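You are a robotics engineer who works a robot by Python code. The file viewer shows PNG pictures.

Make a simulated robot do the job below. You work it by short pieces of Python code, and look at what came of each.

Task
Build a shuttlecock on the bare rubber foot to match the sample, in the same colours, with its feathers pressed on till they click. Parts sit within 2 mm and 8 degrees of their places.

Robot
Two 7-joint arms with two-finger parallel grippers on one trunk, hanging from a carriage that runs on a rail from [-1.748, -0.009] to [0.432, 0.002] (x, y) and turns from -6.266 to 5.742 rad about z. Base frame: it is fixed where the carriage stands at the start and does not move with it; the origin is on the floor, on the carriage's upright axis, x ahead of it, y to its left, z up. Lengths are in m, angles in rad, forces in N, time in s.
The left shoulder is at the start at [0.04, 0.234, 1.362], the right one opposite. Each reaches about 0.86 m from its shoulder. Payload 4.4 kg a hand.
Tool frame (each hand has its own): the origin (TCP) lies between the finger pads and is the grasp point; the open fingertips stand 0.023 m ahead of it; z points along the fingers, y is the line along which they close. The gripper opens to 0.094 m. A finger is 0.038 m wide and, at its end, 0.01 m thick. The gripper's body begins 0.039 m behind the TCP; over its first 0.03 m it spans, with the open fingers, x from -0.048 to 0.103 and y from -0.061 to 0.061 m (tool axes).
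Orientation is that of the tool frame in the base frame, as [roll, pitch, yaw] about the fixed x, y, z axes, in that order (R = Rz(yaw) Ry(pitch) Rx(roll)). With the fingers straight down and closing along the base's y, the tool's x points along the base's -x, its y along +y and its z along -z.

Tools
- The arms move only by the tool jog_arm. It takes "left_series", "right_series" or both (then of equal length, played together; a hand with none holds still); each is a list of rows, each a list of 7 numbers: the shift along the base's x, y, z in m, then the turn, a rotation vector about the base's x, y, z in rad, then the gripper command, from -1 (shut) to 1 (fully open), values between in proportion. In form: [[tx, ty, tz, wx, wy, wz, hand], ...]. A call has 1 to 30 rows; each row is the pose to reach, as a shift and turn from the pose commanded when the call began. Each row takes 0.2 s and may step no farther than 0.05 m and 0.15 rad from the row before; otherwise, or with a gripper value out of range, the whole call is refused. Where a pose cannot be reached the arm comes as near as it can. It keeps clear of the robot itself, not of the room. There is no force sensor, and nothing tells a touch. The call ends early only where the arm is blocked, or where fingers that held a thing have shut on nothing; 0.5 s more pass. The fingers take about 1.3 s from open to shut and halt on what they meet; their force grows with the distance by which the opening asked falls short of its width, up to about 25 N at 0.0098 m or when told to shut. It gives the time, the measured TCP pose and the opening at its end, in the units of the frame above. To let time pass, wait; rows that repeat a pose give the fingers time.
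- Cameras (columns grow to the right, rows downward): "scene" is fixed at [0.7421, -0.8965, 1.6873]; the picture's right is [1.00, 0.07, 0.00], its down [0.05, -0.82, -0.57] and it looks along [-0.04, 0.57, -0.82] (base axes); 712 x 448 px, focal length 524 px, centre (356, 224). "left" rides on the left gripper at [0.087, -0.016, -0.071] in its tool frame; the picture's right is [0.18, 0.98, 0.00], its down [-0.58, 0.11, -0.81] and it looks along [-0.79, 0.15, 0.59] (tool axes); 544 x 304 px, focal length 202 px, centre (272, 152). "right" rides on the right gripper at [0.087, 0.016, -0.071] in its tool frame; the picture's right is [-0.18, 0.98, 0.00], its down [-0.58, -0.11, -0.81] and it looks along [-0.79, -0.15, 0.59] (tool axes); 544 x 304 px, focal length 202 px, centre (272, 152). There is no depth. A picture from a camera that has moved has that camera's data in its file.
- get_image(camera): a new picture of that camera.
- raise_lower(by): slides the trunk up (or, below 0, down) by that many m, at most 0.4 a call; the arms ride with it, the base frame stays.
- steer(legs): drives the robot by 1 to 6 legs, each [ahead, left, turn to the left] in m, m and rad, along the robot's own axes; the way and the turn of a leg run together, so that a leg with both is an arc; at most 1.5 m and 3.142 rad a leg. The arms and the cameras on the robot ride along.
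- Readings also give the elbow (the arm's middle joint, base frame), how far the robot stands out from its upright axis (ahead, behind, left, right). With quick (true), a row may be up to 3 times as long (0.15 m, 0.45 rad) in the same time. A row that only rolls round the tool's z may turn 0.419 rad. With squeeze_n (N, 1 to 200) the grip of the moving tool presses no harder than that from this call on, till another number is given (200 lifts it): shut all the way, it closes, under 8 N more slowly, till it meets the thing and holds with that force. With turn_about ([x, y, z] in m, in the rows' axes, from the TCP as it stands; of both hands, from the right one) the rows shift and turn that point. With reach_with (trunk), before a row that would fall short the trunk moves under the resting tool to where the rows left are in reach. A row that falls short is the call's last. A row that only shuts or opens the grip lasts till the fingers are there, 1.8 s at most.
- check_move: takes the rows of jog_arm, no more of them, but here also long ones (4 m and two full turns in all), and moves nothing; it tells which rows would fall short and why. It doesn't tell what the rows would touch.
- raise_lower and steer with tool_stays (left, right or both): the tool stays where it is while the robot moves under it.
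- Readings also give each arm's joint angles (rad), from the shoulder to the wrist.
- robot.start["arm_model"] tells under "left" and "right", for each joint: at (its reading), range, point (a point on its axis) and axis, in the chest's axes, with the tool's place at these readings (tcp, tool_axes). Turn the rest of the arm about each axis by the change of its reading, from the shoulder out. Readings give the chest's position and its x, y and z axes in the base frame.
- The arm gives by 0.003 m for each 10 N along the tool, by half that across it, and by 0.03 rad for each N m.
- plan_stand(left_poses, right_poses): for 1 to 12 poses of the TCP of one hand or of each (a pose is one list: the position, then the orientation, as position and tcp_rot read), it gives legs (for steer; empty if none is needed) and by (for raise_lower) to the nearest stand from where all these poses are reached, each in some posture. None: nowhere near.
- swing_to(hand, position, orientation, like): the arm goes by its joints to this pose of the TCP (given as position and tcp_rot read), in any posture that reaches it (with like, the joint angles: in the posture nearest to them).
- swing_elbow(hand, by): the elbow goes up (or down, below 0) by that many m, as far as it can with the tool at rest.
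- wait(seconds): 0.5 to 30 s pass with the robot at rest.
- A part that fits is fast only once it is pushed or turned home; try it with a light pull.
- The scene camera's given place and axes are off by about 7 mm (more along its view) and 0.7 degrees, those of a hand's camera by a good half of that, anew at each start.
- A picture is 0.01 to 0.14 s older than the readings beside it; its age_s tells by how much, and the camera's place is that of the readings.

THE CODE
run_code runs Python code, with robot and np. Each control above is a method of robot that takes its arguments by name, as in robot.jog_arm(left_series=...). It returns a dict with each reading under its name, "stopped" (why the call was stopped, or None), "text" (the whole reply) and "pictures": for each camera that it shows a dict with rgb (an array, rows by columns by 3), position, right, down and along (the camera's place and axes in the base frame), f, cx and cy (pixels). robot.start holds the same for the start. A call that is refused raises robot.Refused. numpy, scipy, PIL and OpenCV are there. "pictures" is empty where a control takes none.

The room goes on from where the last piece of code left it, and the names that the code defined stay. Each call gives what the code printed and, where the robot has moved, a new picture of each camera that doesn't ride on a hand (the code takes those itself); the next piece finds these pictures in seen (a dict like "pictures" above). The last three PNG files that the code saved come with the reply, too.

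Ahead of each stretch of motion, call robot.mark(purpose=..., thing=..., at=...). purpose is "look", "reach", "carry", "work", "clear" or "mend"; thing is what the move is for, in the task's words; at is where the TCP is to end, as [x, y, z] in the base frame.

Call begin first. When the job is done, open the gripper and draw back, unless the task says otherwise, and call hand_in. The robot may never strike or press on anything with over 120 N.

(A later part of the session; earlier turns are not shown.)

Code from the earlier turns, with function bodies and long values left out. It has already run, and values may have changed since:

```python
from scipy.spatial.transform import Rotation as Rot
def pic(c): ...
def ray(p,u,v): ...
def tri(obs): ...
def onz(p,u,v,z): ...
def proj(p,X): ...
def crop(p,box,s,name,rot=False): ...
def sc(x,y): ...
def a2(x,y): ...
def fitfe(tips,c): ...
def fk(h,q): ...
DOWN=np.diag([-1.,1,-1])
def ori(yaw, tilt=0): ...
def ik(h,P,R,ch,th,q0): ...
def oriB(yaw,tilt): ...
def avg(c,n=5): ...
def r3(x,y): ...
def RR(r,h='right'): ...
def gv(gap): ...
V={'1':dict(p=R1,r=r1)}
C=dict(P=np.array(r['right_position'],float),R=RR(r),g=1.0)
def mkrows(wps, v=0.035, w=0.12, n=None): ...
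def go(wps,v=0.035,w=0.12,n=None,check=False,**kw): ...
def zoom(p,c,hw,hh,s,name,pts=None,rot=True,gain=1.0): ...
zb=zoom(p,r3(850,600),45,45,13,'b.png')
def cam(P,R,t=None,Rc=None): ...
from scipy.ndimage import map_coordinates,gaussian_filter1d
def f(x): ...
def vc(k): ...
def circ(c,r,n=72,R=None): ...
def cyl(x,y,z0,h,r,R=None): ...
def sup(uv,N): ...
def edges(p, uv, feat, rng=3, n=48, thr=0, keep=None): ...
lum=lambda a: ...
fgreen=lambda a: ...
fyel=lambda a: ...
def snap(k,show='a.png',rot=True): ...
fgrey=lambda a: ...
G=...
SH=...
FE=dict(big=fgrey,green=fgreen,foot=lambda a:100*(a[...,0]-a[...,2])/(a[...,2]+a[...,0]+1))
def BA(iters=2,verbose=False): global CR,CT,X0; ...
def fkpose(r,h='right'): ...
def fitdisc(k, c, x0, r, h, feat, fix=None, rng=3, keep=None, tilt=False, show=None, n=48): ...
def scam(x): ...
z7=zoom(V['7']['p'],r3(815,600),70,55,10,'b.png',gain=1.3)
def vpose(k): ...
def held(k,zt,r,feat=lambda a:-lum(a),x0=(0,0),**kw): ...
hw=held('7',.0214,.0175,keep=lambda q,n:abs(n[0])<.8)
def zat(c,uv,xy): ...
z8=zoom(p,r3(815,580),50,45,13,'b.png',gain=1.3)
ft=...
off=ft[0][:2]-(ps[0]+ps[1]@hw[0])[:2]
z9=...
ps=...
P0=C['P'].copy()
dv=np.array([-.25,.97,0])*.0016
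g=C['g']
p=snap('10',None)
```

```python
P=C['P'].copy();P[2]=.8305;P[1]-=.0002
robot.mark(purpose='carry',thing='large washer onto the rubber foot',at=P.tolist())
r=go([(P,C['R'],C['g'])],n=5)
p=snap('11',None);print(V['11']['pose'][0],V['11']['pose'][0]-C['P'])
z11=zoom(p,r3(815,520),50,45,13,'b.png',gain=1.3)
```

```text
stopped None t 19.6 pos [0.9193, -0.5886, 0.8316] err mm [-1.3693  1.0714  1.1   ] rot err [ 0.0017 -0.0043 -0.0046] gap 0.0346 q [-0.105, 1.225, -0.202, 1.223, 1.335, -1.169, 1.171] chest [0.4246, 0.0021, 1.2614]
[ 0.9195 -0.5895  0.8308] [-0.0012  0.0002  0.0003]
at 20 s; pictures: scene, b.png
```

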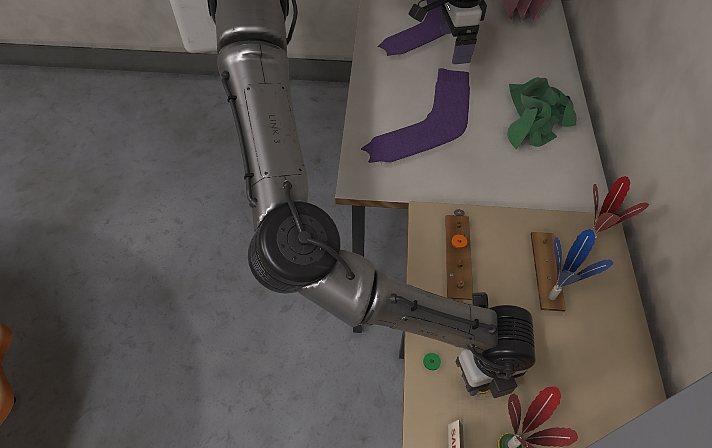

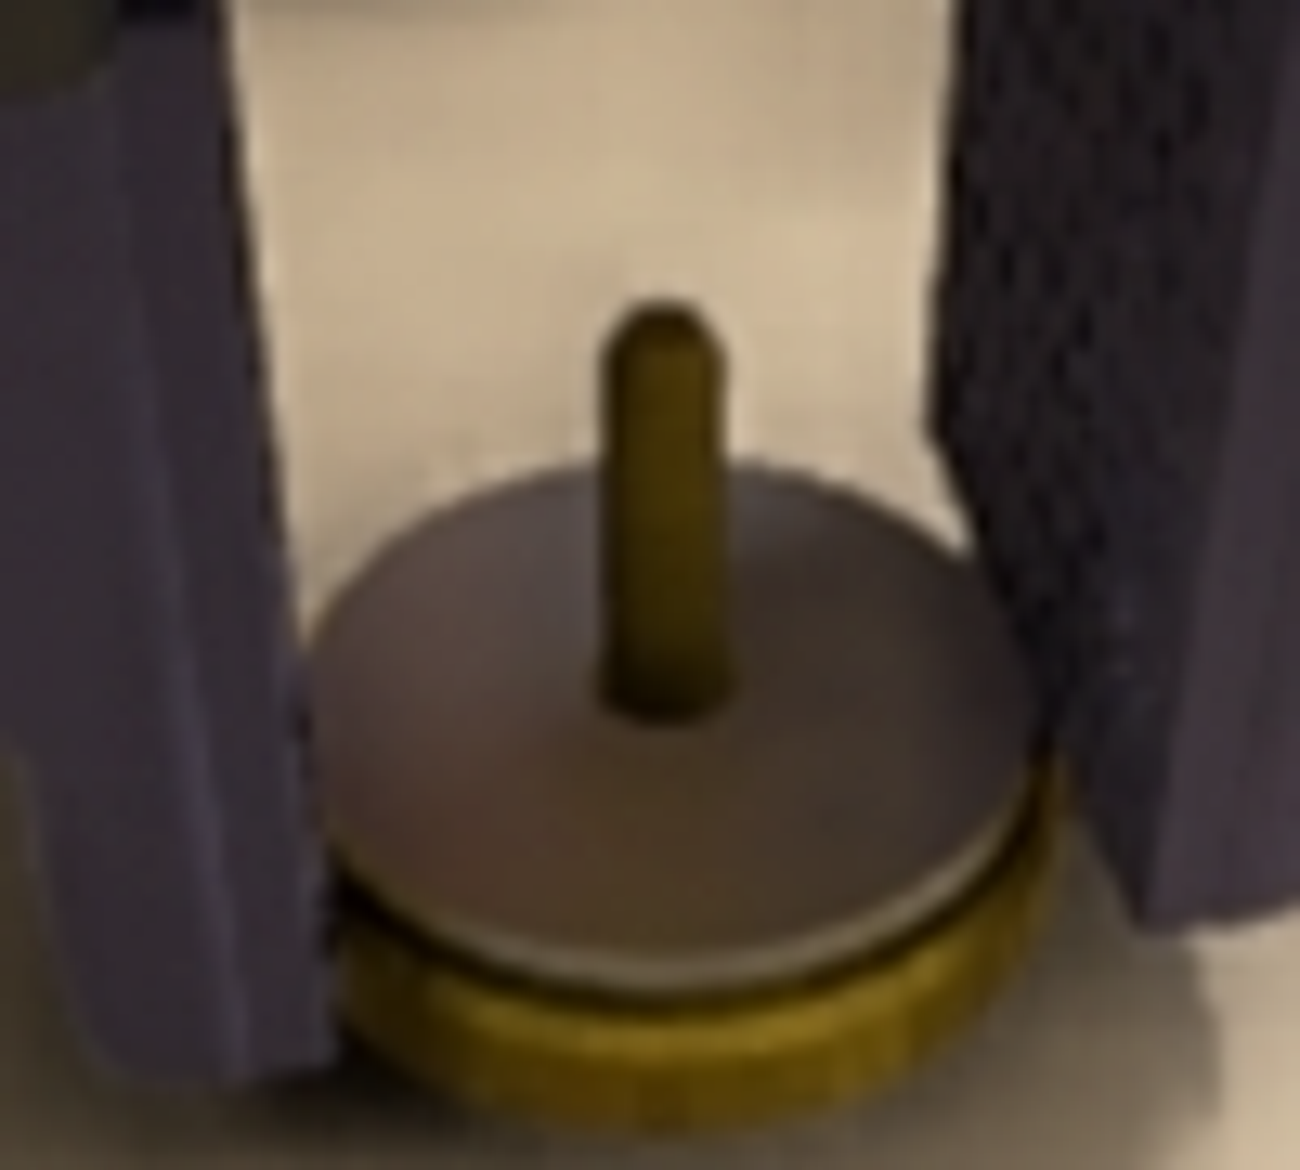

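```python
P0=C['P'].copy();PF=P0.copy()
robot.mark(purpose='clear',thing='large washer',at=[P0[0],P0[1],.863])
def rows_to(lst,**kw):
    rows=[np.r_[np.array(P)-C['P'],Rot.from_matrix(R@C['R'].T).as_rotvec(),g].tolist() for P,R,g in lst]
    r=robot.jog_arm(right_series=rows,**kw)
    C['P']=np.array(lst[-1][0],float);C['R']=lst[-1][1];C['g']=lst[-1][2];C['r']=r
    print('stopped',r['stopped'],'t',r['time_s'],'pos',r['right_position'],'err mm',(np.array(r['right_position'])-C['P'])*1000,'rot err',Rot.from_matrix(RR(r)@C['R'].T).as_rotvec(),'gap',r['right_finger_gap'])
    if r['stopped']: print(r['text'])
    return r
g=gv(.046);R=C['R']
r=rows_to([(P0,R,g)]+[(P0+[0,0,z],R,g) for z in(.005,.016,.028,.0325)])
p=snap('12',None);print(V['12']['pose'][0],V['12']['pose'][0]-C['P'])
z12=zoom(p,r3(815,620),50,45,13,'b.png',gain=1.3)
```

```text
stopped None t 21.6 pos [0.9212, -0.5899, 0.8629] err mm [ 0.5307 -0.2286 -0.1   ] rot err [ 0.0009 -0.0024 -0.0046] gap 0.0463
[ 0.9203 -0.5898  0.8624] [-0.0004 -0.0001 -0.0006]
at 22 s; pictures: scene, b.png
```

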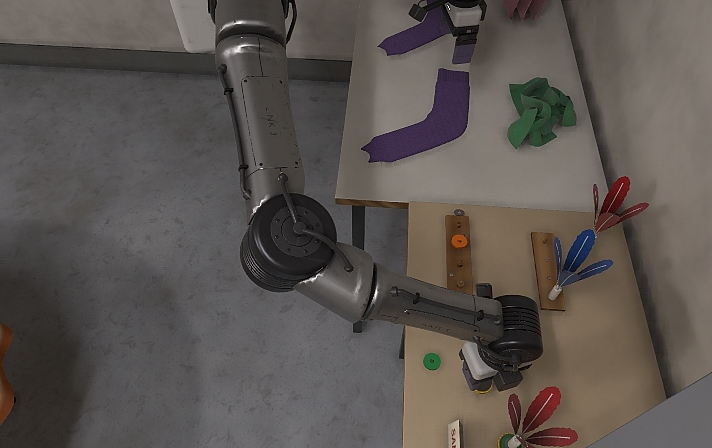

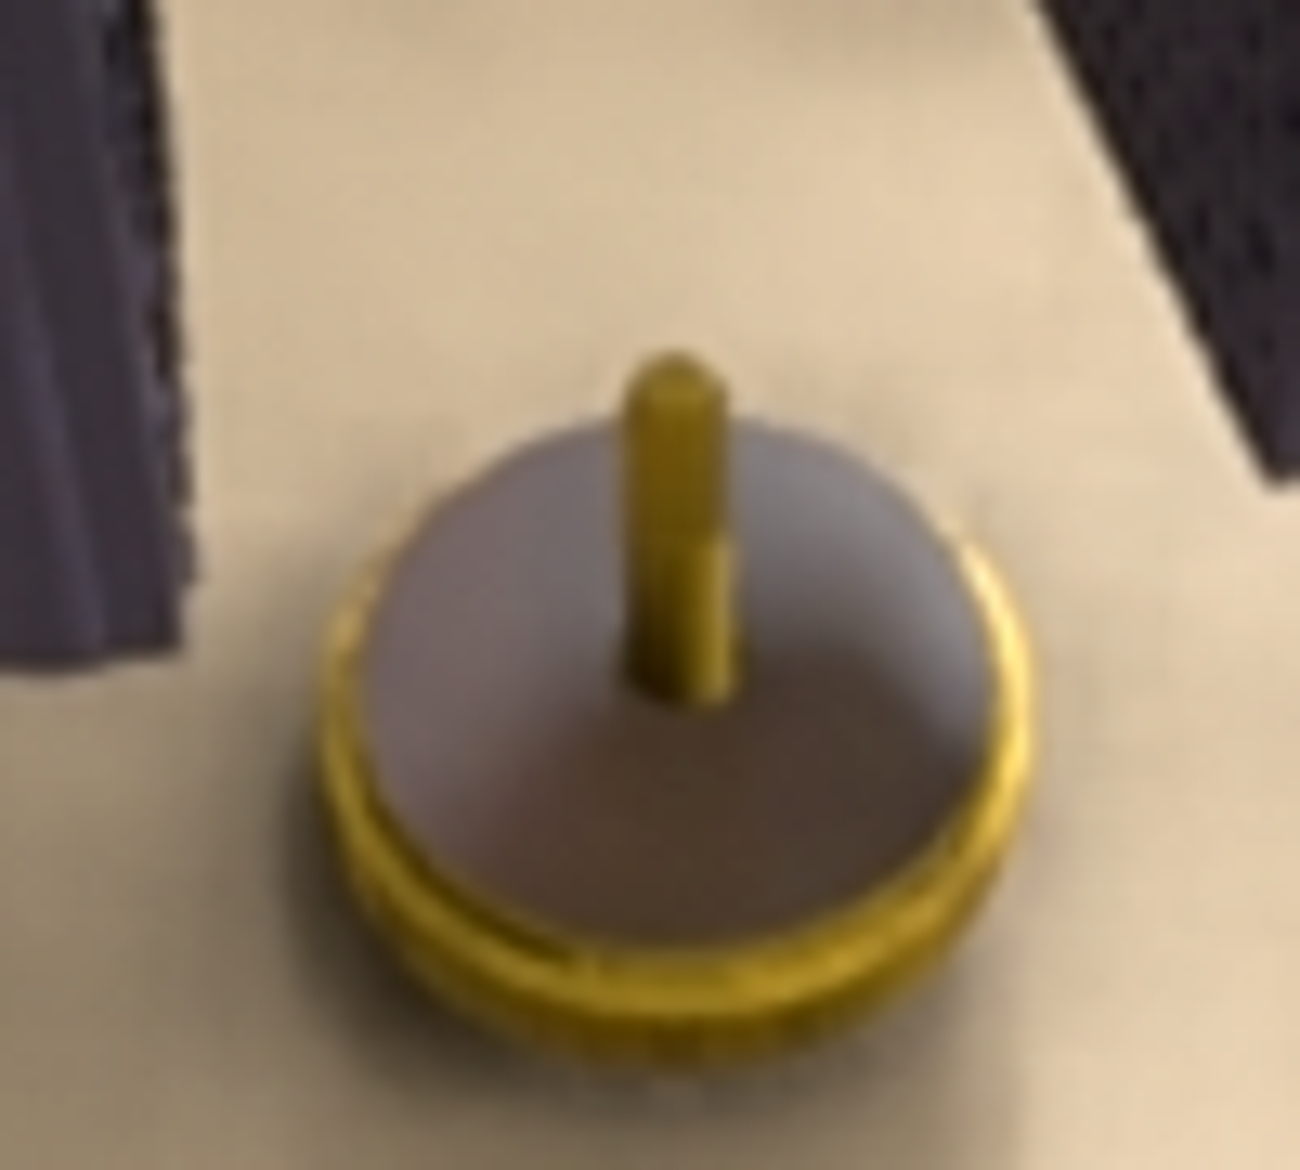

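```python
ps=V['11']['pose'];xy=(ps[0]+ps[1]@np.array([.0006,.0002,.0214]))[:2]
tip=zat(cam(*ps),z11(662,298),xy);sh=zat(cam(*ps),z11(663,368),xy);print(xy,tip,sh)
c=cam(*V['12']['pose']);print(onz(c,*z12(675,348),tip[2]),onz(c,*z12(675,405),sh[2]),tri([(cam(*ps),*z11(663,368)),(c,*z12(675,405))]))
for k in('8','10','12'):print(fitdisc(k,cam(*V[k]['pose']),[G['gx'],G['gy'],.8],.0153,.004,fgreen,'z'))
robot.mark(purpose='reach',thing='green disc',at=[.8385,-.5605,.8243])
g=gv(.044)
r=go([([.885,-.578,.862],C['R'],g),([.843,-.562,.845],C['R'],g),([.8385,-.5603,.8245],C['R'],g)],v=.025)
p=snap('13',None);print(V['13']['pose'][0],V['13']['pose'][0]-C['P'])
z13=zoom(p,r3(815,560),60,45,11,'b.png',gain=1.3)
print(fitdisc('13',cam([0,0,0],DOWN),[0,0,-.0238],.0153,.004,lambda a:a[...,1]-a[...,0],'z',rng=5))
```

```text
[ 0.9195 -0.5888] [ 0.9196 -0.5888  0.8325] [ 0.9195 -0.5888  0.8287]
[ 0.9201 -0.5914  0.8325] [ 0.92   -0.591   0.8287] (array([ 0.9209, -0.5962,  0.8228]), [np.float64(2.84910777213317e-05), np.float64(2.8491077721566388e-05)])
(array([ 0.8381, -0.5612,  0.8   ,  0.015 ,  0.    ,  0.    ]), 0.37, 32)
(array([ 0.838 , -0.5617,  0.8   ,  0.0151,  0.    ,  0.    ]), 0.46, 38)
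(array([ 0.8387, -0.5614,  0.8   ,  0.0153,  0.    ,  0.    ]), 0.71, 33)
stopped None t 23.4 pos [0.8382, -0.5613, 0.824] err mm [-0.3 -1.  -0.5] rot err [ 0.0009 -0.0024 -0.0046] gap 0.0434 q [-0.735, 1.272, 0.19, 1.55, 1.325, -1.012, 1.365] chest [0.4245, 0.0026, 1.2632]
[ 0.838  -0.5614  0.8236] [-0.0005 -0.0011 -0.0009]
(array([-0.0006, -0.0006, -0.0238,  0.0147,  0.    ,  0.    ]), 0.57, 48)
at 23 s; pictures: scene, b.png
```

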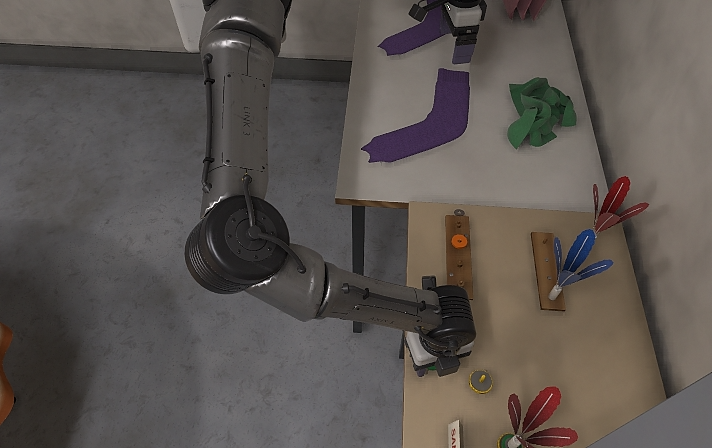

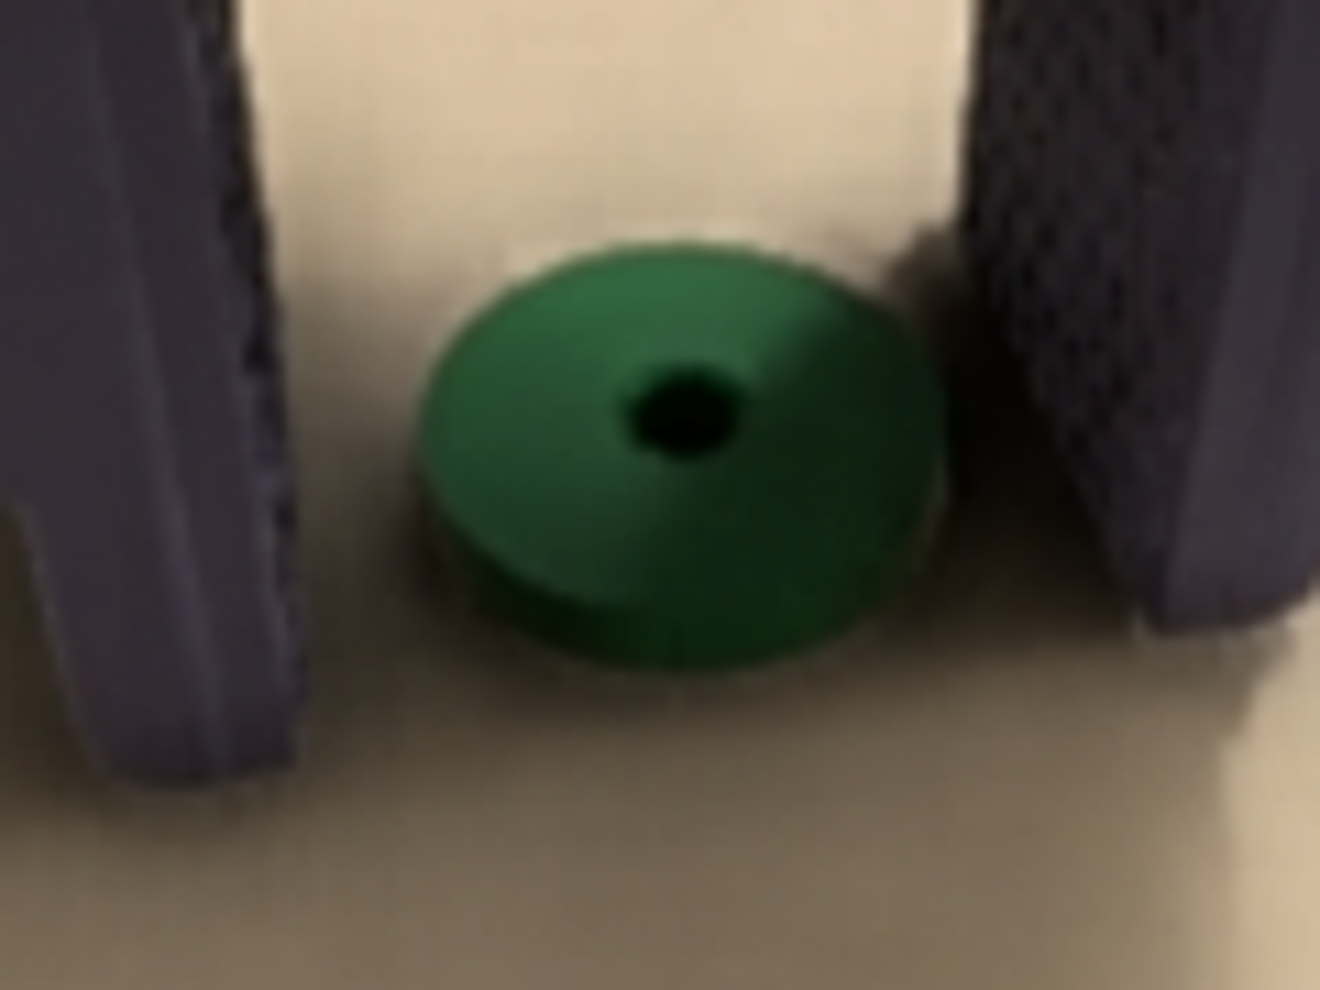

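```python
fy2=lambda a:a[...,0]+a[...,1]-2*a[...,2]
OFF=np.array([-.0004,-.0008,-.0007])
for k in ['7','8','9','10','11','12']:
    ps=V[k]['pose'];c=cam(*ps)
    a=fitdisc(k,c,[.9205,-.591,.8005],.0205,.0045,FE['foot'],'zr',keep=lambda q,n:n[1]<-.3)
    b=fitdisc(k,c,[.9593,-.6894,.8005],.0205,.0045,FE['foot'],'zr',rng=4,keep=lambda q,n:n[1]<-.3 and n[0]<.5)
    print(k,(ps[0]-V[k]['P'])*1000,a[0][:2],a[1:],b[0][:2],b[1:],a[0][:2]-b[0][:2])
def lineedge(p,a,b,n=40,rng=4,feat=lum):
    a=np.array(a);b=np.array(b);d=(b-a)/np.linalg.norm(b-a);nn=np.array([d[1],-d[0]]);ts=np.arange(-rng,rng+.01,.1);F=feat(p['fl']);o=[]
    for t in np.linspace(0,1,n):
        pp=a+(b-a)*t+ts[:,None]*nn
        g=np.abs(gaussian_filter1d(map_coordinates(F,[pp[:,1],pp[:,0]],order=3,mode='nearest'),4,order=1,mode='nearest'));o.append(ts[g.argmax()])
    return np.array(o)
print(lineedge(V['2']['p'],r3(660,794),r3(1620,853),25).round(1))
print(lineedge(V['7']['p'],r3(1145,365),r3(1425,905),25,feat=fy2).round(1))
print(lineedge(V['3']['p'],r3(560,352),r3(1020,315),25).round(1))
crop(V['11']['p'],(0,0,544,304),3,'a.png',True)
crop(V['12']['p'],(0,0,544,304),3,'b.png',True)
crop(V['13']['p'],(0,0,544,304),3,'c.png',True)
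```

```text
7 [-0.0224 -1.2562 -0.5748] [ 0.9214 -0.5929] (0.44, 19) [ 0.9616 -0.6941] (0.08, 17) [-0.0402  0.1012]
8 [-0.6341 -0.7903 -0.8085] [ 0.9207 -0.5921] (0.55, 19) [ 0.9611 -0.6929] (0.35, 17) [-0.0405  0.1008]
9 [-0.5267 -1.4621  1.5606] [ 0.9204 -0.5921] (0.65, 19) [ 0.9612 -0.6931] (0.55, 17) [-0.0408  0.101 ]
10 [-0.3776 -0.6617  0.0992] [ 0.9211 -0.5921] (0.65, 19) [ 0.9613 -0.6945] (0.42, 17) [-0.0403  0.1024]
11 [-1.1767  0.1862  0.2518] [ 0.9206 -0.5903] (0.77, 18) [ 0.9605 -0.6913] (0.78, 18) [-0.0399  0.101 ]
12 [-0.3886 -0.0802 -0.5864] [ 0.9204 -0.5925] (0.52, 19) [ 0.9617 -0.6935] (0.31, 17) [-0.0413  0.101 ]
[-0.4 -0.5 -0.7 -0.6 -0.5 -0.6 -0.6 -0.7 -0.8 -1.  -1.1 -1.1 -1.  -1.
 -1.1 -1.1 -1.3 -1.4 -1.5 -1.6 -1.6 -1.5 -1.5 -1.6 -1.7]
[-0.7 -0.6 -0.5 -0.4 -0.4 -0.4 -0.3 -0.2 -0.2 -0.2  0.1  0.2  0.1  0.3
  0.4  0.4  0.4  0.6  1.3  1.5  1.1  1.   1.1  1.1  1.2]
[-0.3 -0.2 -0.4 -0.1 -0.2 -0.1 -0.3 -0.1 -0.2 -0.1 -0.2 -0.1 -0.1 -0.1
  0.  -0.1  0.  -0.1  0.1 -0.1  0.1 -0.2  0.1 -0.1  0.1]
at 23 s; pictures: a.png, b.png, c.png
```

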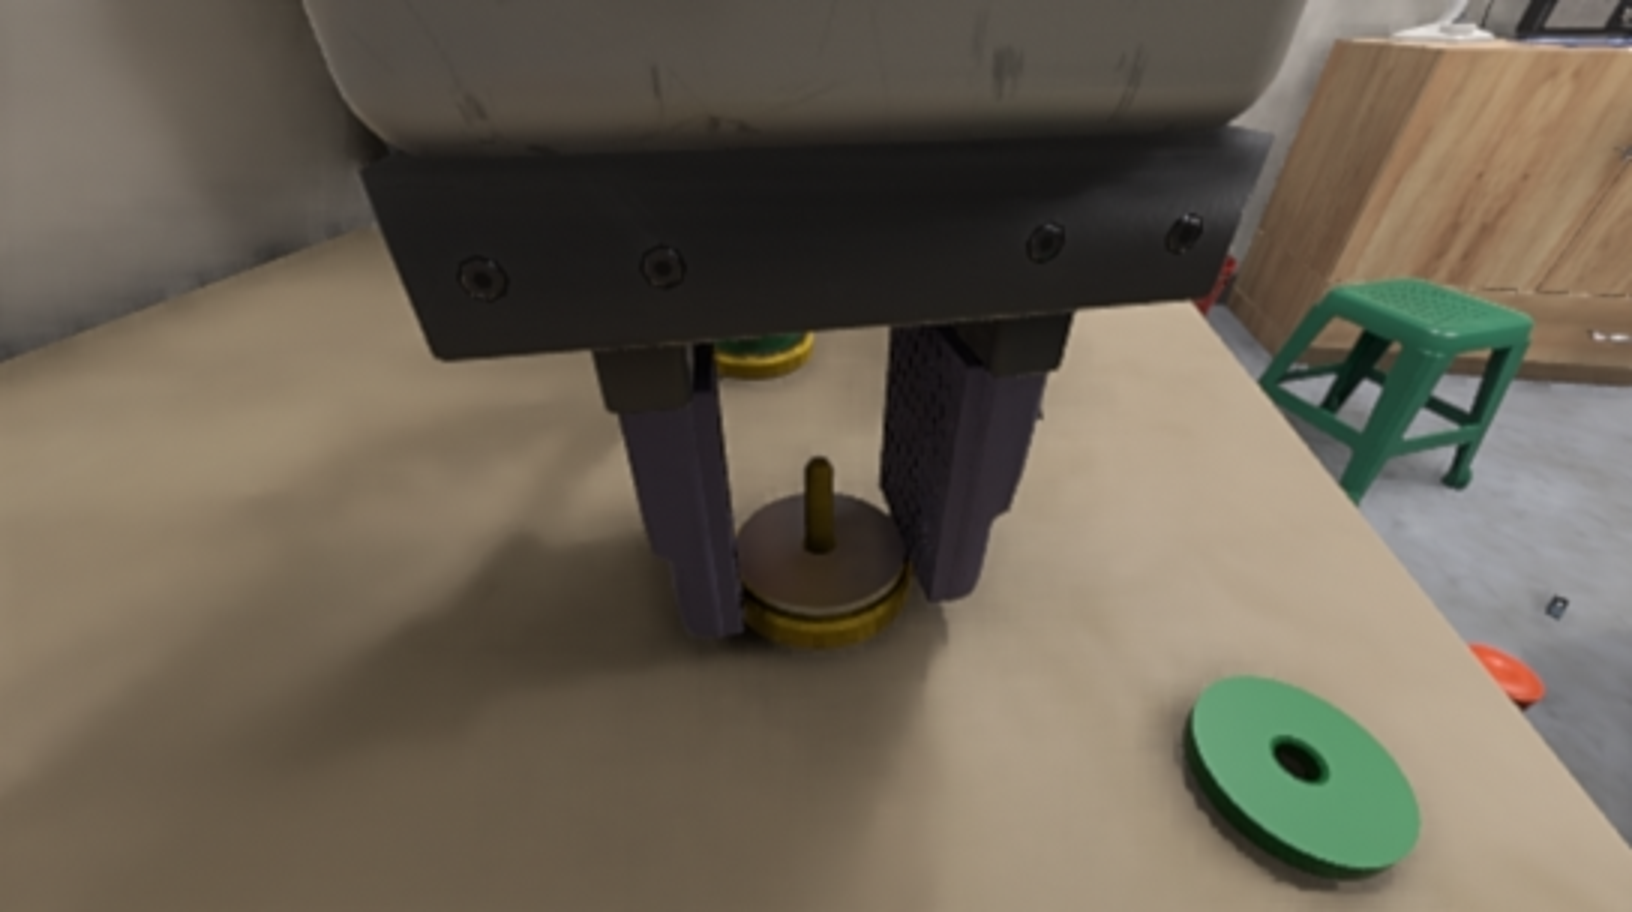

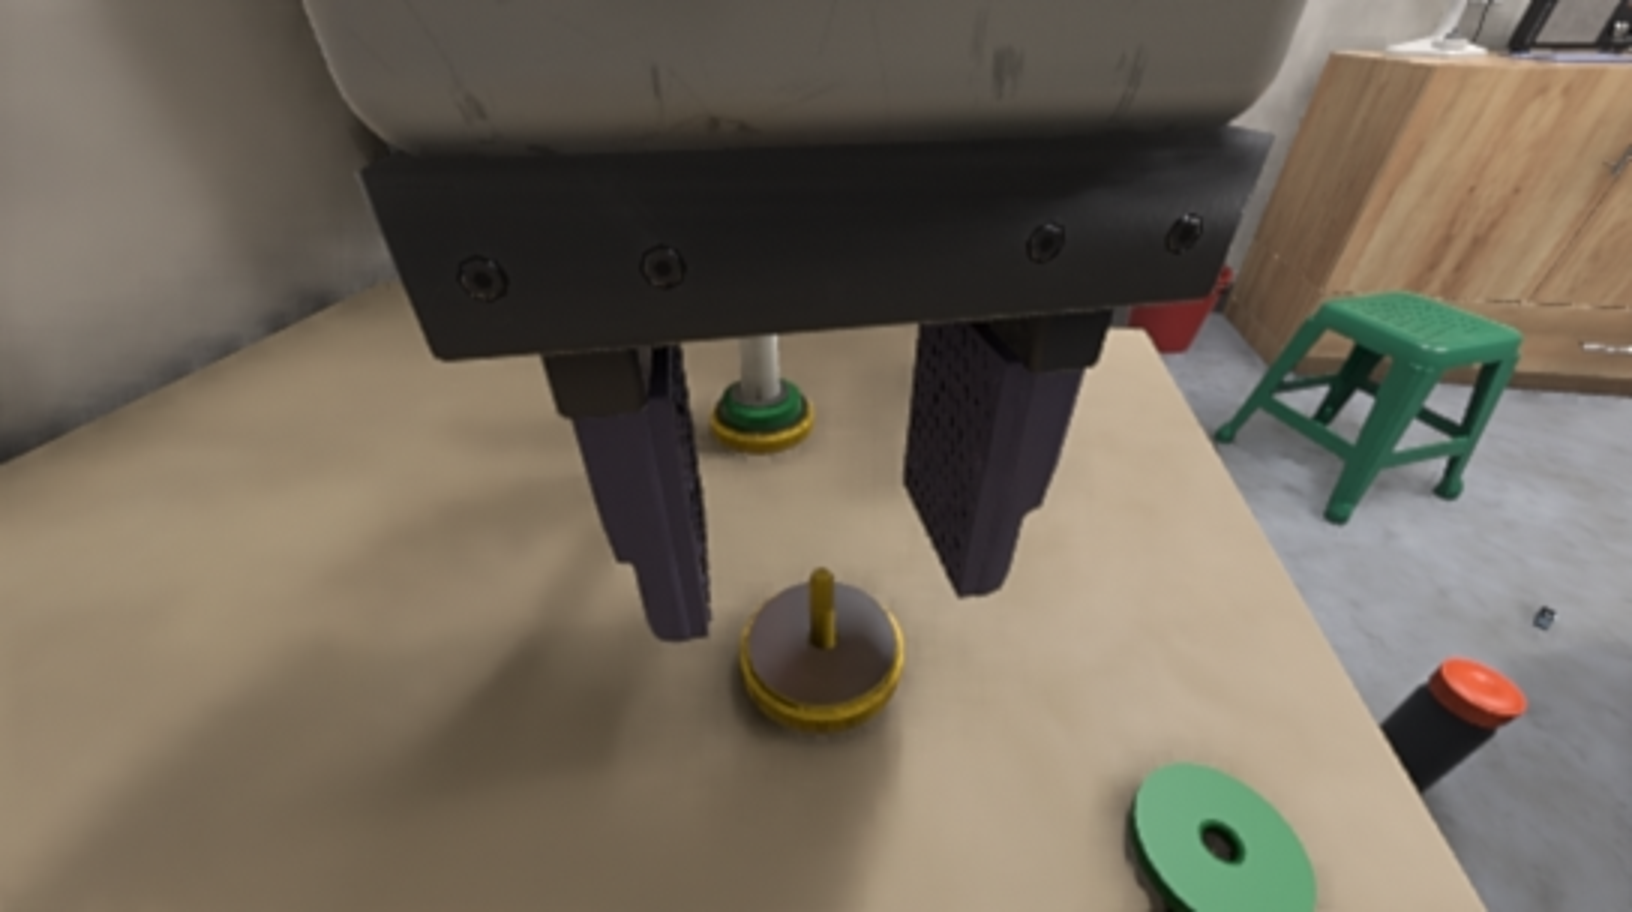

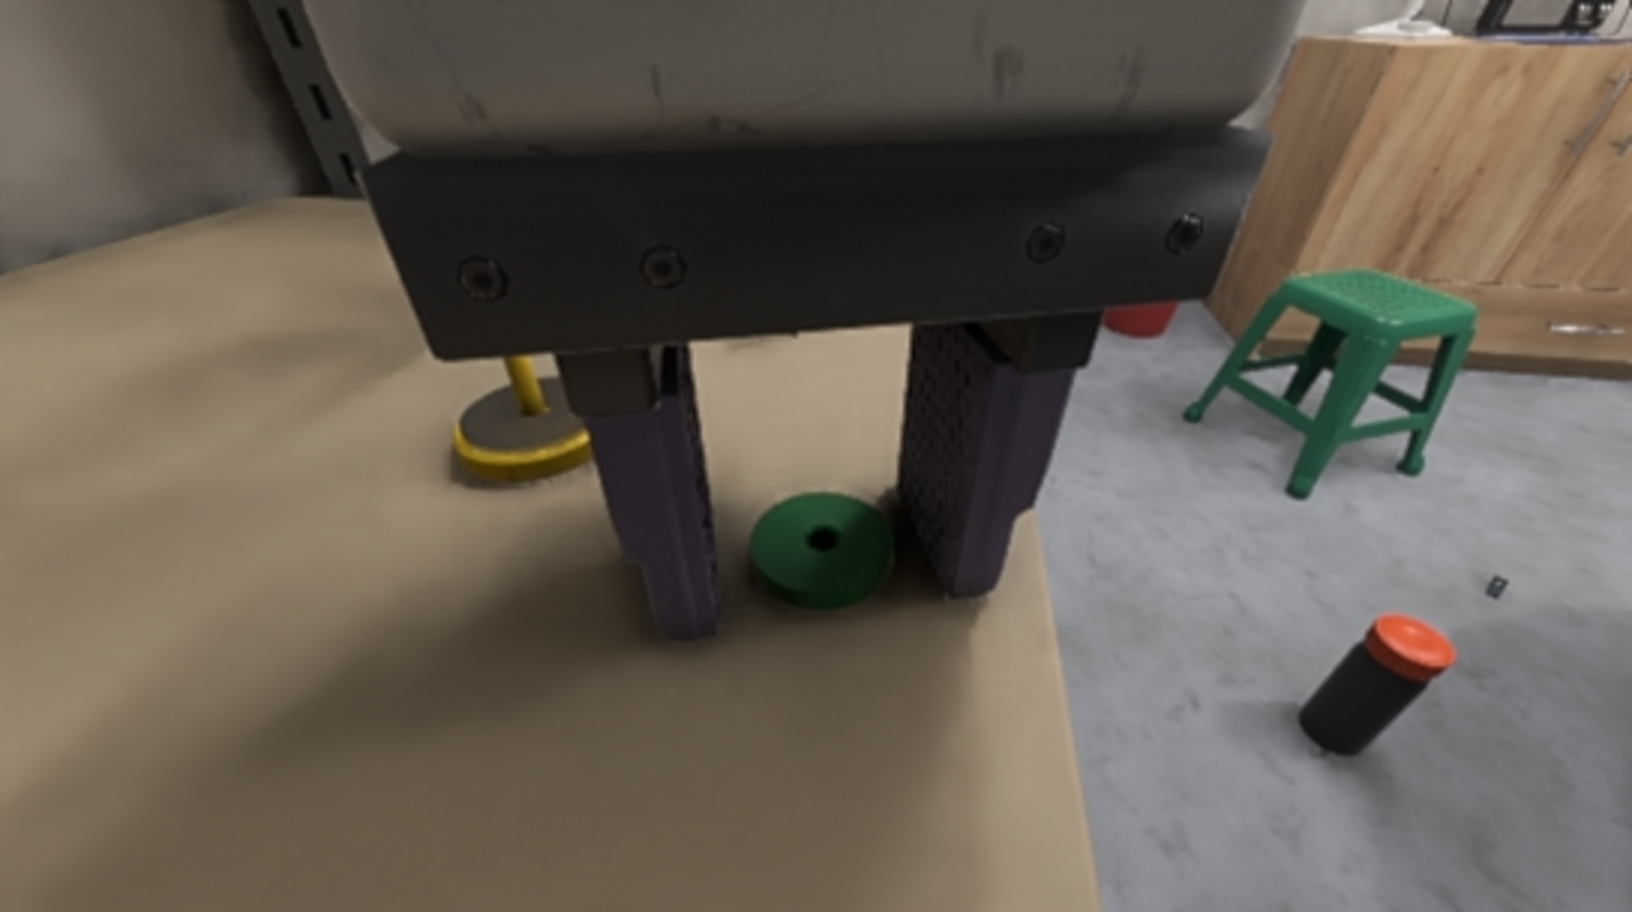

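```python
r=rows_to([(C['P'],C['R'],gv(.02))],squeeze_n=12)
p=snap('14',None)
SH['gtop']=lambda g:circ([g['gx'],g['gy'],g['zt']+g['gh']],g['gr']);FE['gtop']=lambda a:a[...,1]-a[...,0]
SH['smpf']=lambda g:cyl(g['sx'],g['sy'],g['zt'],g['fh'],g['fr']);FE['smpf']=FE['foot']
z14=zoom(p,r3(815,560),45,35,14,'b.png',gain=2.0)
z13b=zoom(V['13']['p'],r3(530,420),30,25,20,'a.png',gain=1.5)
z11b=zoom(V['11']['p'],r3(1300,775),45,40,13,'c.png',gain=1.3)
for k in ['3','7','8','9','10','11','12','13']:
    ps=V[k]['pose'];c=cam(*ps)
    print(k,fitdisc(k,c,[G['gx'],G['gy'],.8045],.015,0,FE['gtop'],'z'))
```

```text
stopped None t 25.0 pos [0.8381, -0.5613, 0.8239] err mm [-0.4 -1.  -0.6] rot err [ 0.0009 -0.0024 -0.0046] gap 0.0294
3 (array([ 0.8369, -0.5594,  0.8045,  0.0149,  0.    ,  0.    ]), 0.18, 48)
7 (array([ 0.839 , -0.5615,  0.8045,  0.015 ,  0.    ,  0.    ]), 0.17, 31)
8 (array([ 0.8384, -0.5611,  0.8045,  0.0149,  0.    ,  0.    ]), 0.12, 33)
9 (array([ 0.8377, -0.5613,  0.8045,  0.0149,  0.    ,  0.    ]), 0.13, 35)
10 (array([ 0.8382, -0.5615,  0.8045,  0.0149,  0.    ,  0.    ]), 0.13, 40)
11 (array([ 0.8386, -0.5602,  0.8045,  0.0148,  0.    ,  0.    ]), 0.12, 48)
12 (array([ 0.8387, -0.5614,  0.8045,  0.0149,  0.    ,  0.    ]), 0.13, 35)
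13 (array([ 0.8372, -0.5602,  0.8045,  0.0146,  0.    ,  0.    ]), 0.54, 42)
at 25 s; pictures: scene, b.png, a.png, c.png
```

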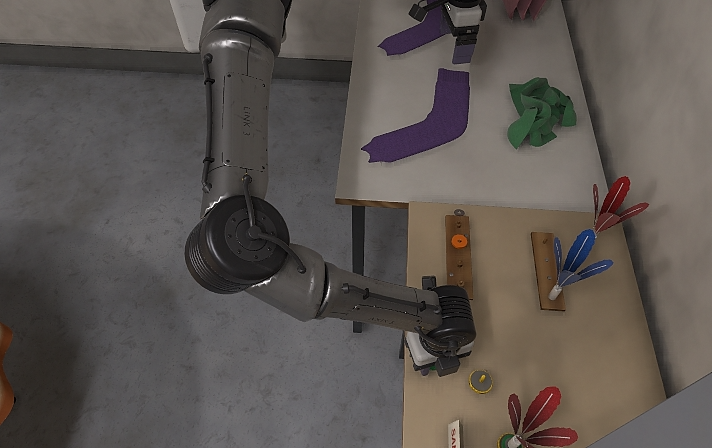

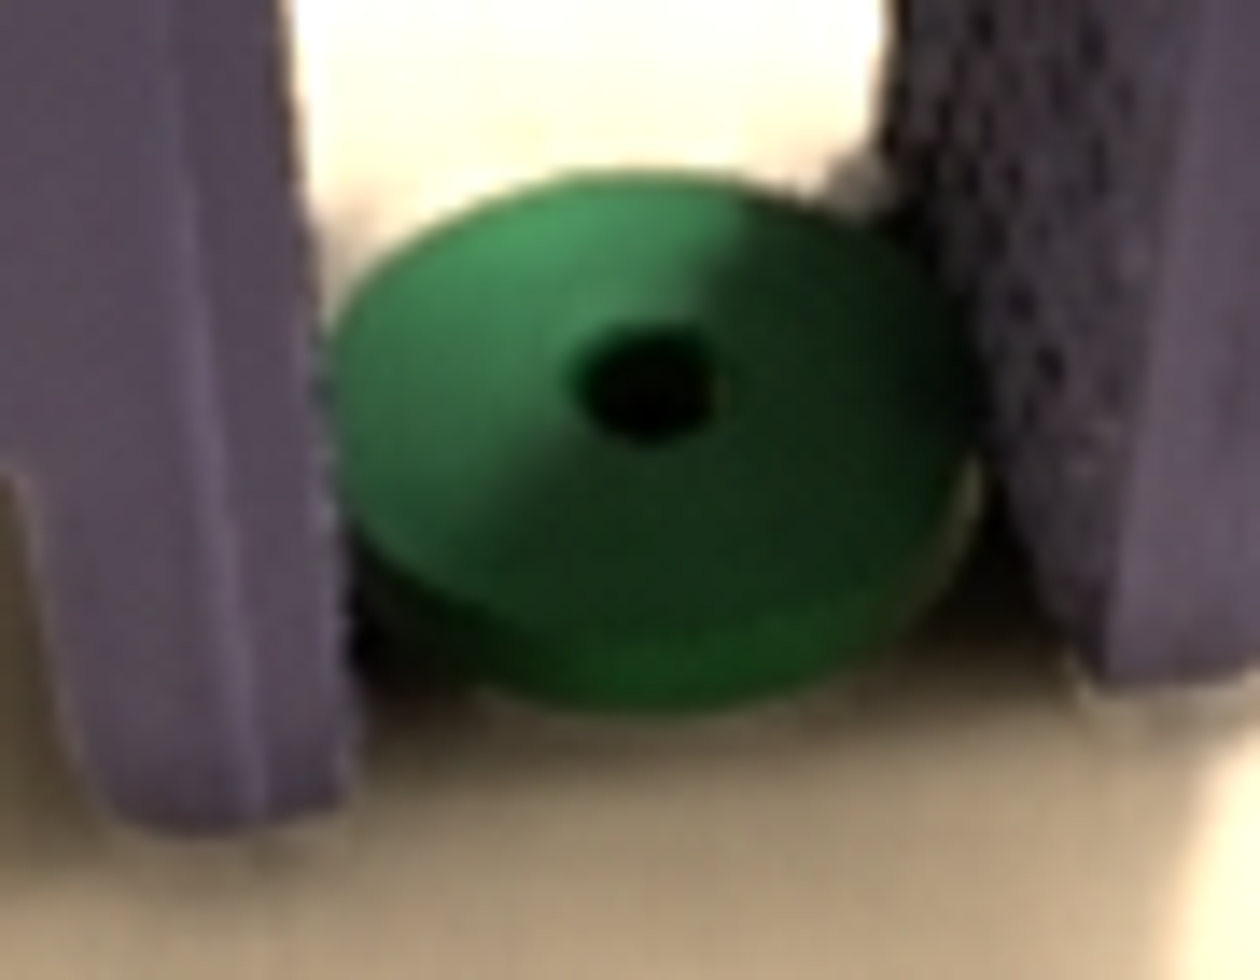

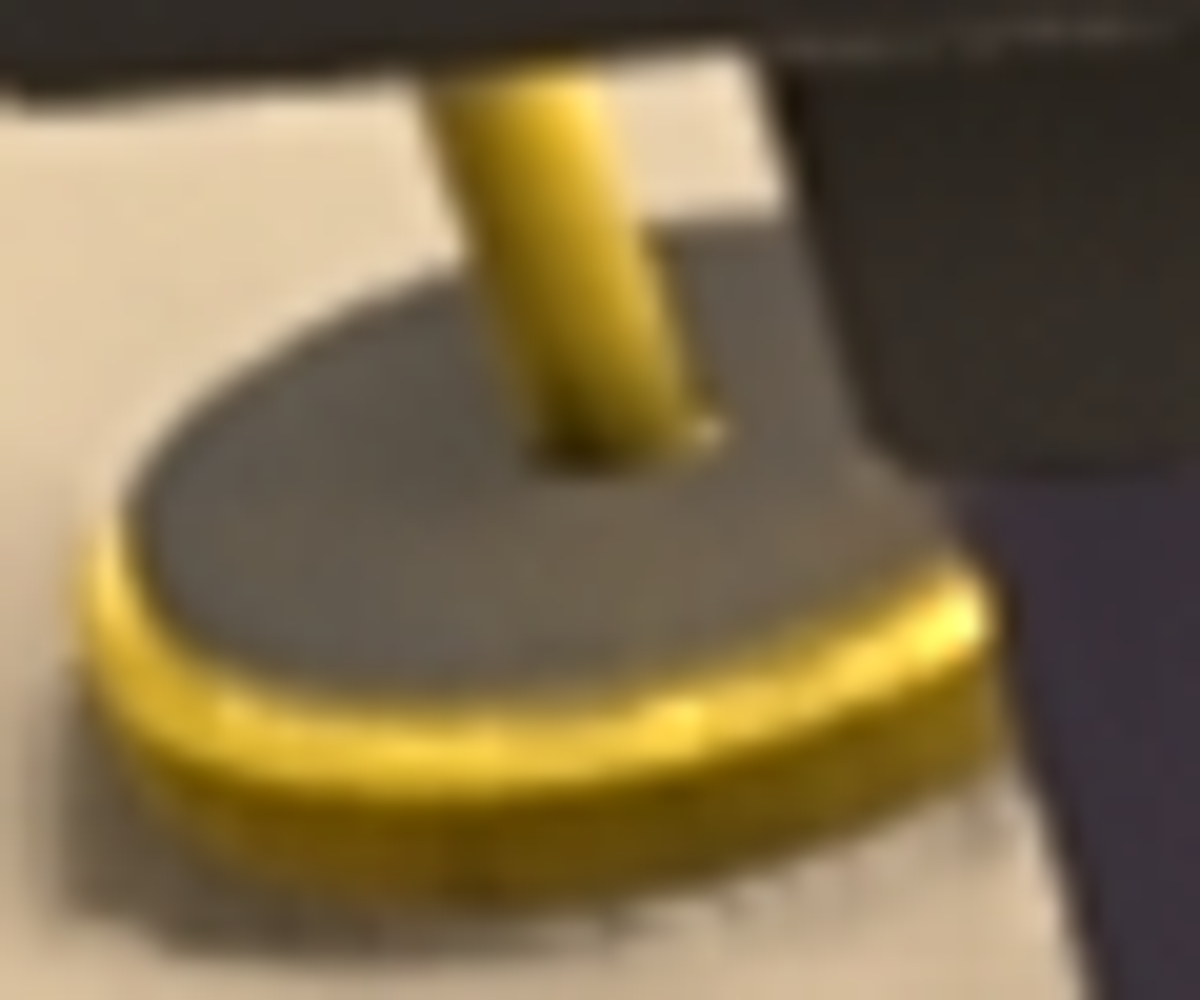

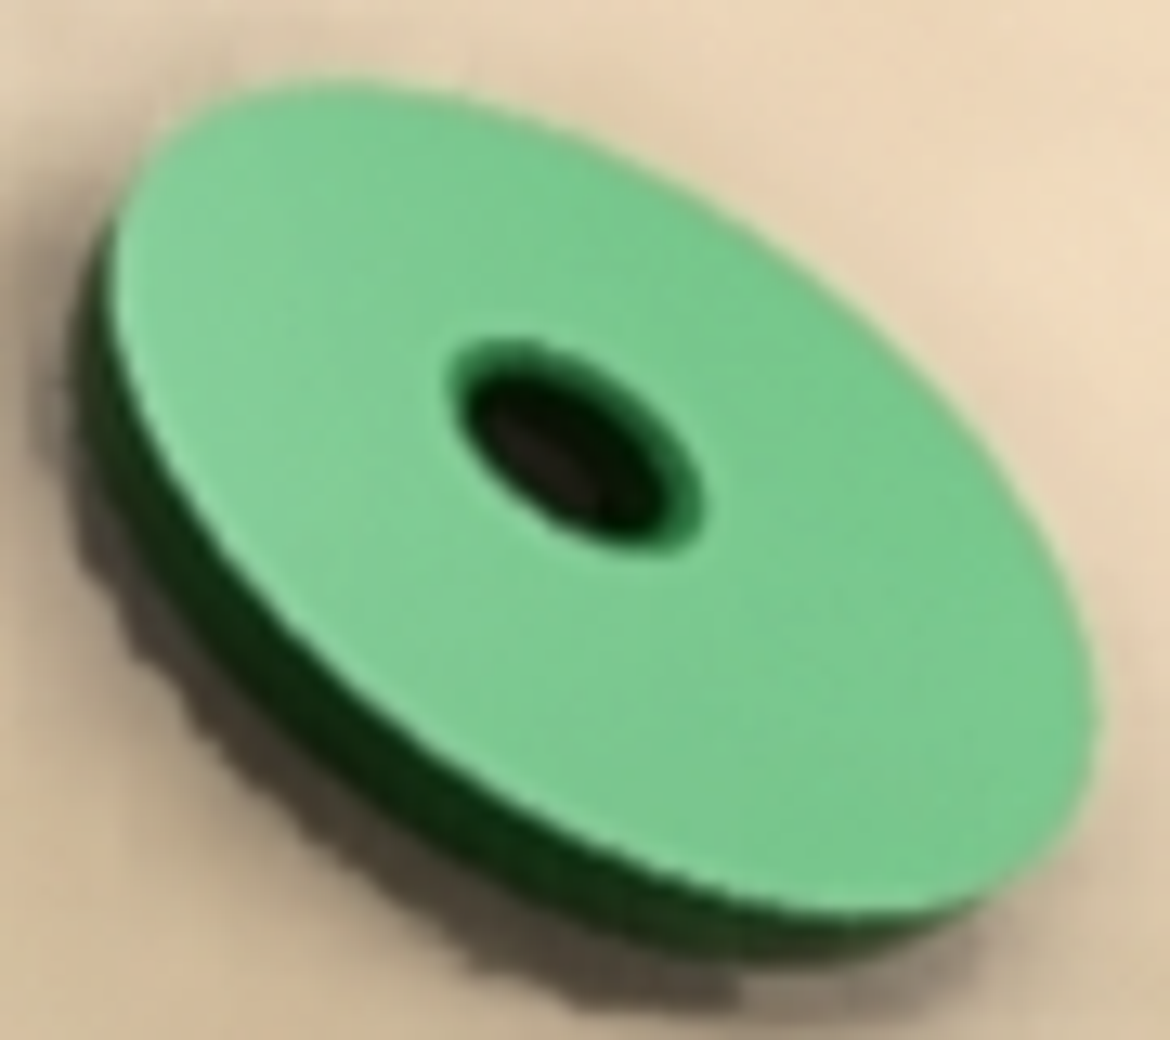

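```python
cD=cam([0,0,0],DOWN)
print('near bottom',onz(cD,*z14(655,714),-.0237),'near top',onz(cD,*z14(655,637),-.0189),'far top',onz(cD,*z14(650,170),-.0189),'hole',onz(cD,*z14(648,381),-.0189))
def axis(obs):
    A=[];b=[]
    for c,u in obs:
        o,d=ray(c,*u);n=np.array([-d[1],d[0]]);n/=np.linalg.norm(n);A.append(n);b.append(n@o[:2])
    return np.linalg.lstsq(np.array(A),np.array(b),rcond=None)[0]
cv=lambda k:cam(*V[k]['pose'])
print(axis([(cv('13'),z13b(533,160)),(cv('12'),z12(675,450)),(cv('11'),z11(664,420)),(cv('7'),z7(709,660))]))
robot.mark(purpose='carry',thing='green disc onto the rubber foot',at=[PF[0],PF[1],.833])
g=C['g'];R=C['R']
r=go([([.841,-.561,.843],R,g),([.875,-.574,.865],R,g),([PF[0],PF[1],.863],R,g)],v=.025)
p=snap('15',None);print(V['15']['pose'][0],V['15']['pose'][0]-C['P'])
z15=zoom(p,r3(815,620),50,45,13,'b.png',gain=1.3)
```

```text
near bottom [-0.0151  0.0025 -0.0237] near top [-0.0153  0.0026 -0.0189] far top [ 0.0133 -0.0028 -0.0189] hole [-0.0009  0.0001 -0.0189]
[ 0.9207 -0.5932]
stopped None t 27.0 pos [0.9215, -0.5901, 0.8615] err mm [ 0.8307 -0.4286 -1.5   ] rot err [ 0.0009 -0.0024 -0.0046] gap 0.0294 q [-0.176, 1.3, -0.159, 1.292, 1.395, -1.176, 1.206] chest [0.424, 0.0018, 1.2603]
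[ 0.9205 -0.5899  0.8606] [-0.0002 -0.0002 -0.0024]
at 27 s; pictures: scene, b.png
```

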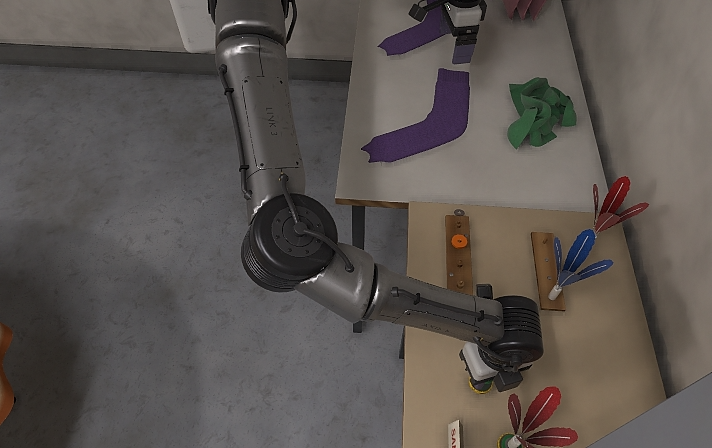

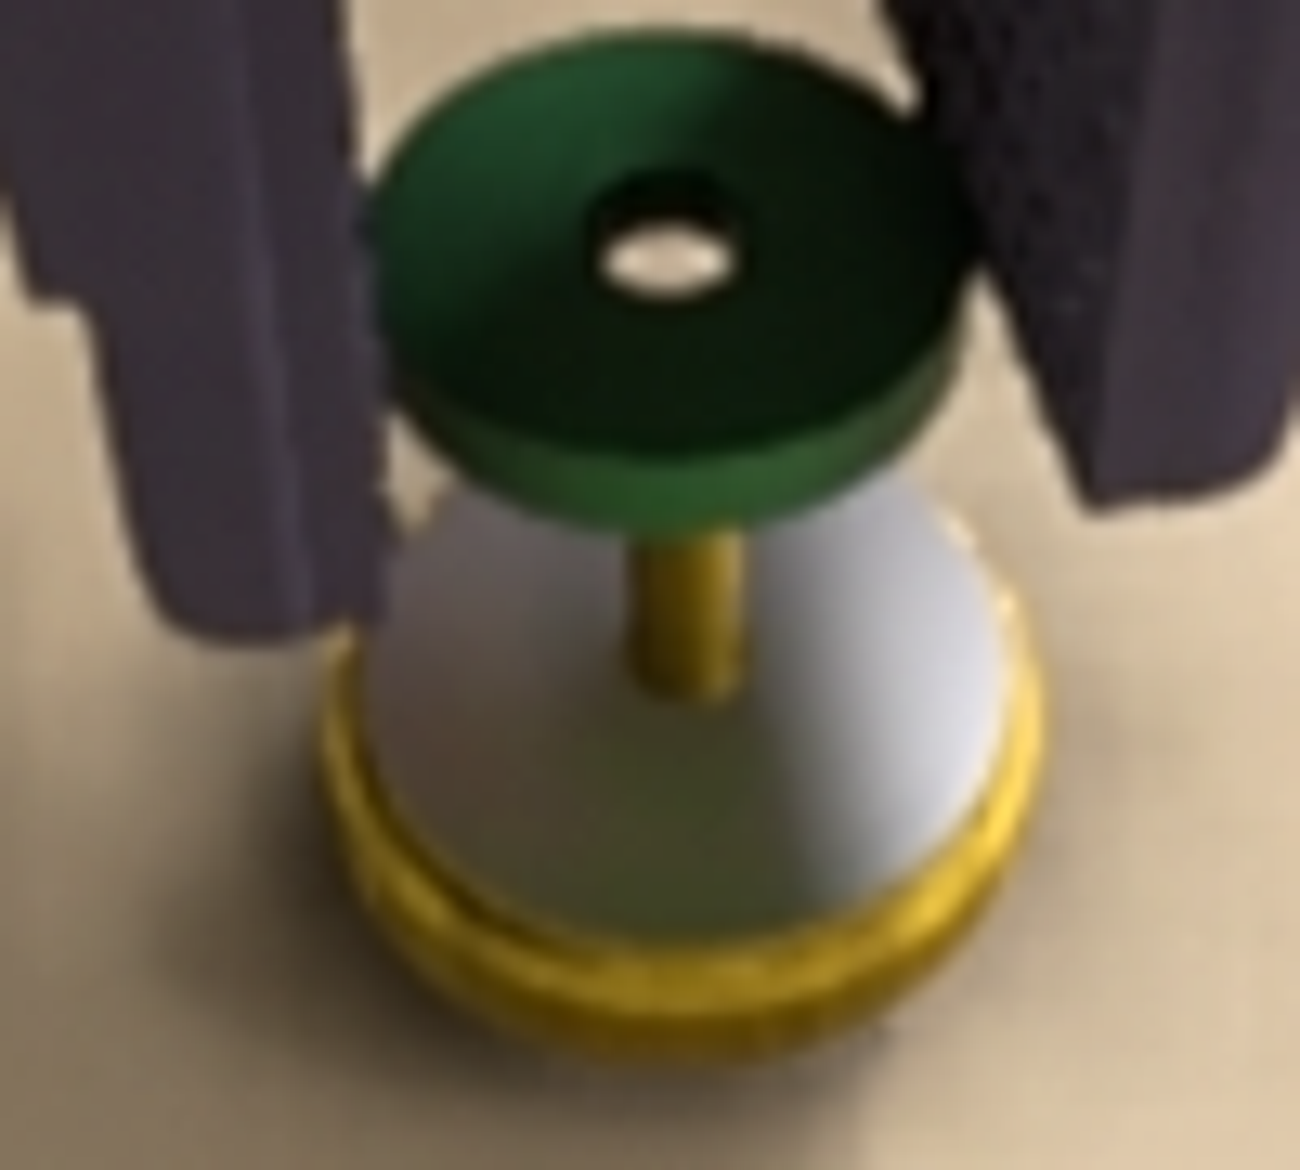

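```python
def footrel(k):
    P,R=V[k]['pose'];P=P.copy()
    for it in range(3):
        c=cam(P,R)
        a=fitdisc(k,c,[.9205,-.591,.8005],.0205,.0045,FE['foot'],'zr',keep=lambda q,n:n[1]<-.3)[0][:2]
        b=fitdisc(k,c,[.961,-.693,.8005],.0205,.0045,FE['foot'],'zr',rng=4,keep=lambda q,n:n[1]<-.3 and n[0]<.5)[0][:2]
        P[2]+=(.1088/np.linalg.norm(a-b)-1)*(c['position'][2]-.8005)
    return a-P[:2],P[2]
for k in['8','9','10','11','12','15']:print(k,footrel(k),V[k]['P'])
def lat(k,u,X):
    P,R=V[k]['pose'];o,d=ray(cam(P,R),*u);n=np.array([-d[1],d[0]]);n/=np.linalg.norm(n);return n,n@(o-(P+R@X))[:2]
n,l=lat('15',z15(683,560),np.array([.0009,.0001,.0189]));print(n,l,lat('15',z15(665,255),np.array([.0009,.0001,.0189])),lat('11',z11(664,420),np.array([.0006,.0002,.0214])))
```

```text
8 (array([0.0001, 0.    ]), np.float64(0.8569492118194244)) [ 0.9212 -0.5915  0.8575]
9 (array([-0.0001,  0.0004]), np.float64(0.8538764666509602)) [ 0.9211 -0.591   0.8525]
10 (array([ 0.0006, -0.0012]), np.float64(0.850113398657304)) [ 0.9207 -0.5895  0.8515]
11 (array([ 0.0011, -0.001 ]), np.float64(0.830950896673745)) [ 0.9207 -0.5897  0.8305]
12 (array([ 0.0001, -0.0025]), np.float64(0.8619754765841183)) [ 0.9207 -0.5897  0.863 ]
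15 (array([-0.0006, -0.0021]), np.float64(0.8606892789519436)) [ 0.9207 -0.5897  0.863 ]
[0.9867 0.1624] -0.0009146212799494985 (array([0.9849, 0.1731]), np.float64(6.595478880665004e-05)) (array([0.9847, 0.174 ]), np.float64(-5.8019897833061886e-05))
at 27 s; pictures: none, as the robot has not moved
```

```python
P=C['P']+[-.0009,-.0008,0];g=C['g'];R=C['R']
r=go([([P[0],P[1],.859],R,g),([P[0],P[1],.8515],R,g)],n=4)
p=snap('16',None);print(V['16']['pose'][0]-C['P'],footrel('16'))
z16=zoom(p,r3(815,580),50,45,13,'b.png',gain=1.8)
```

```text
stopped None t 28.5 pos [0.9186, -0.5903, 0.8499] err mm [-1.1693  0.1714 -1.6   ] rot err [ 0.0009 -0.0024 -0.0046] gap 0.0294 q [-0.155, 1.276, -0.173, 1.269, 1.375, -1.173, 1.194] chest [0.4242, 0.0019, 1.2603]
[-0.0009 -0.0001 -0.0012] (array([ 0.0004, -0.0004]), np.float64(0.8492981238907755))
at 29 s; pictures: scene, b.png
```

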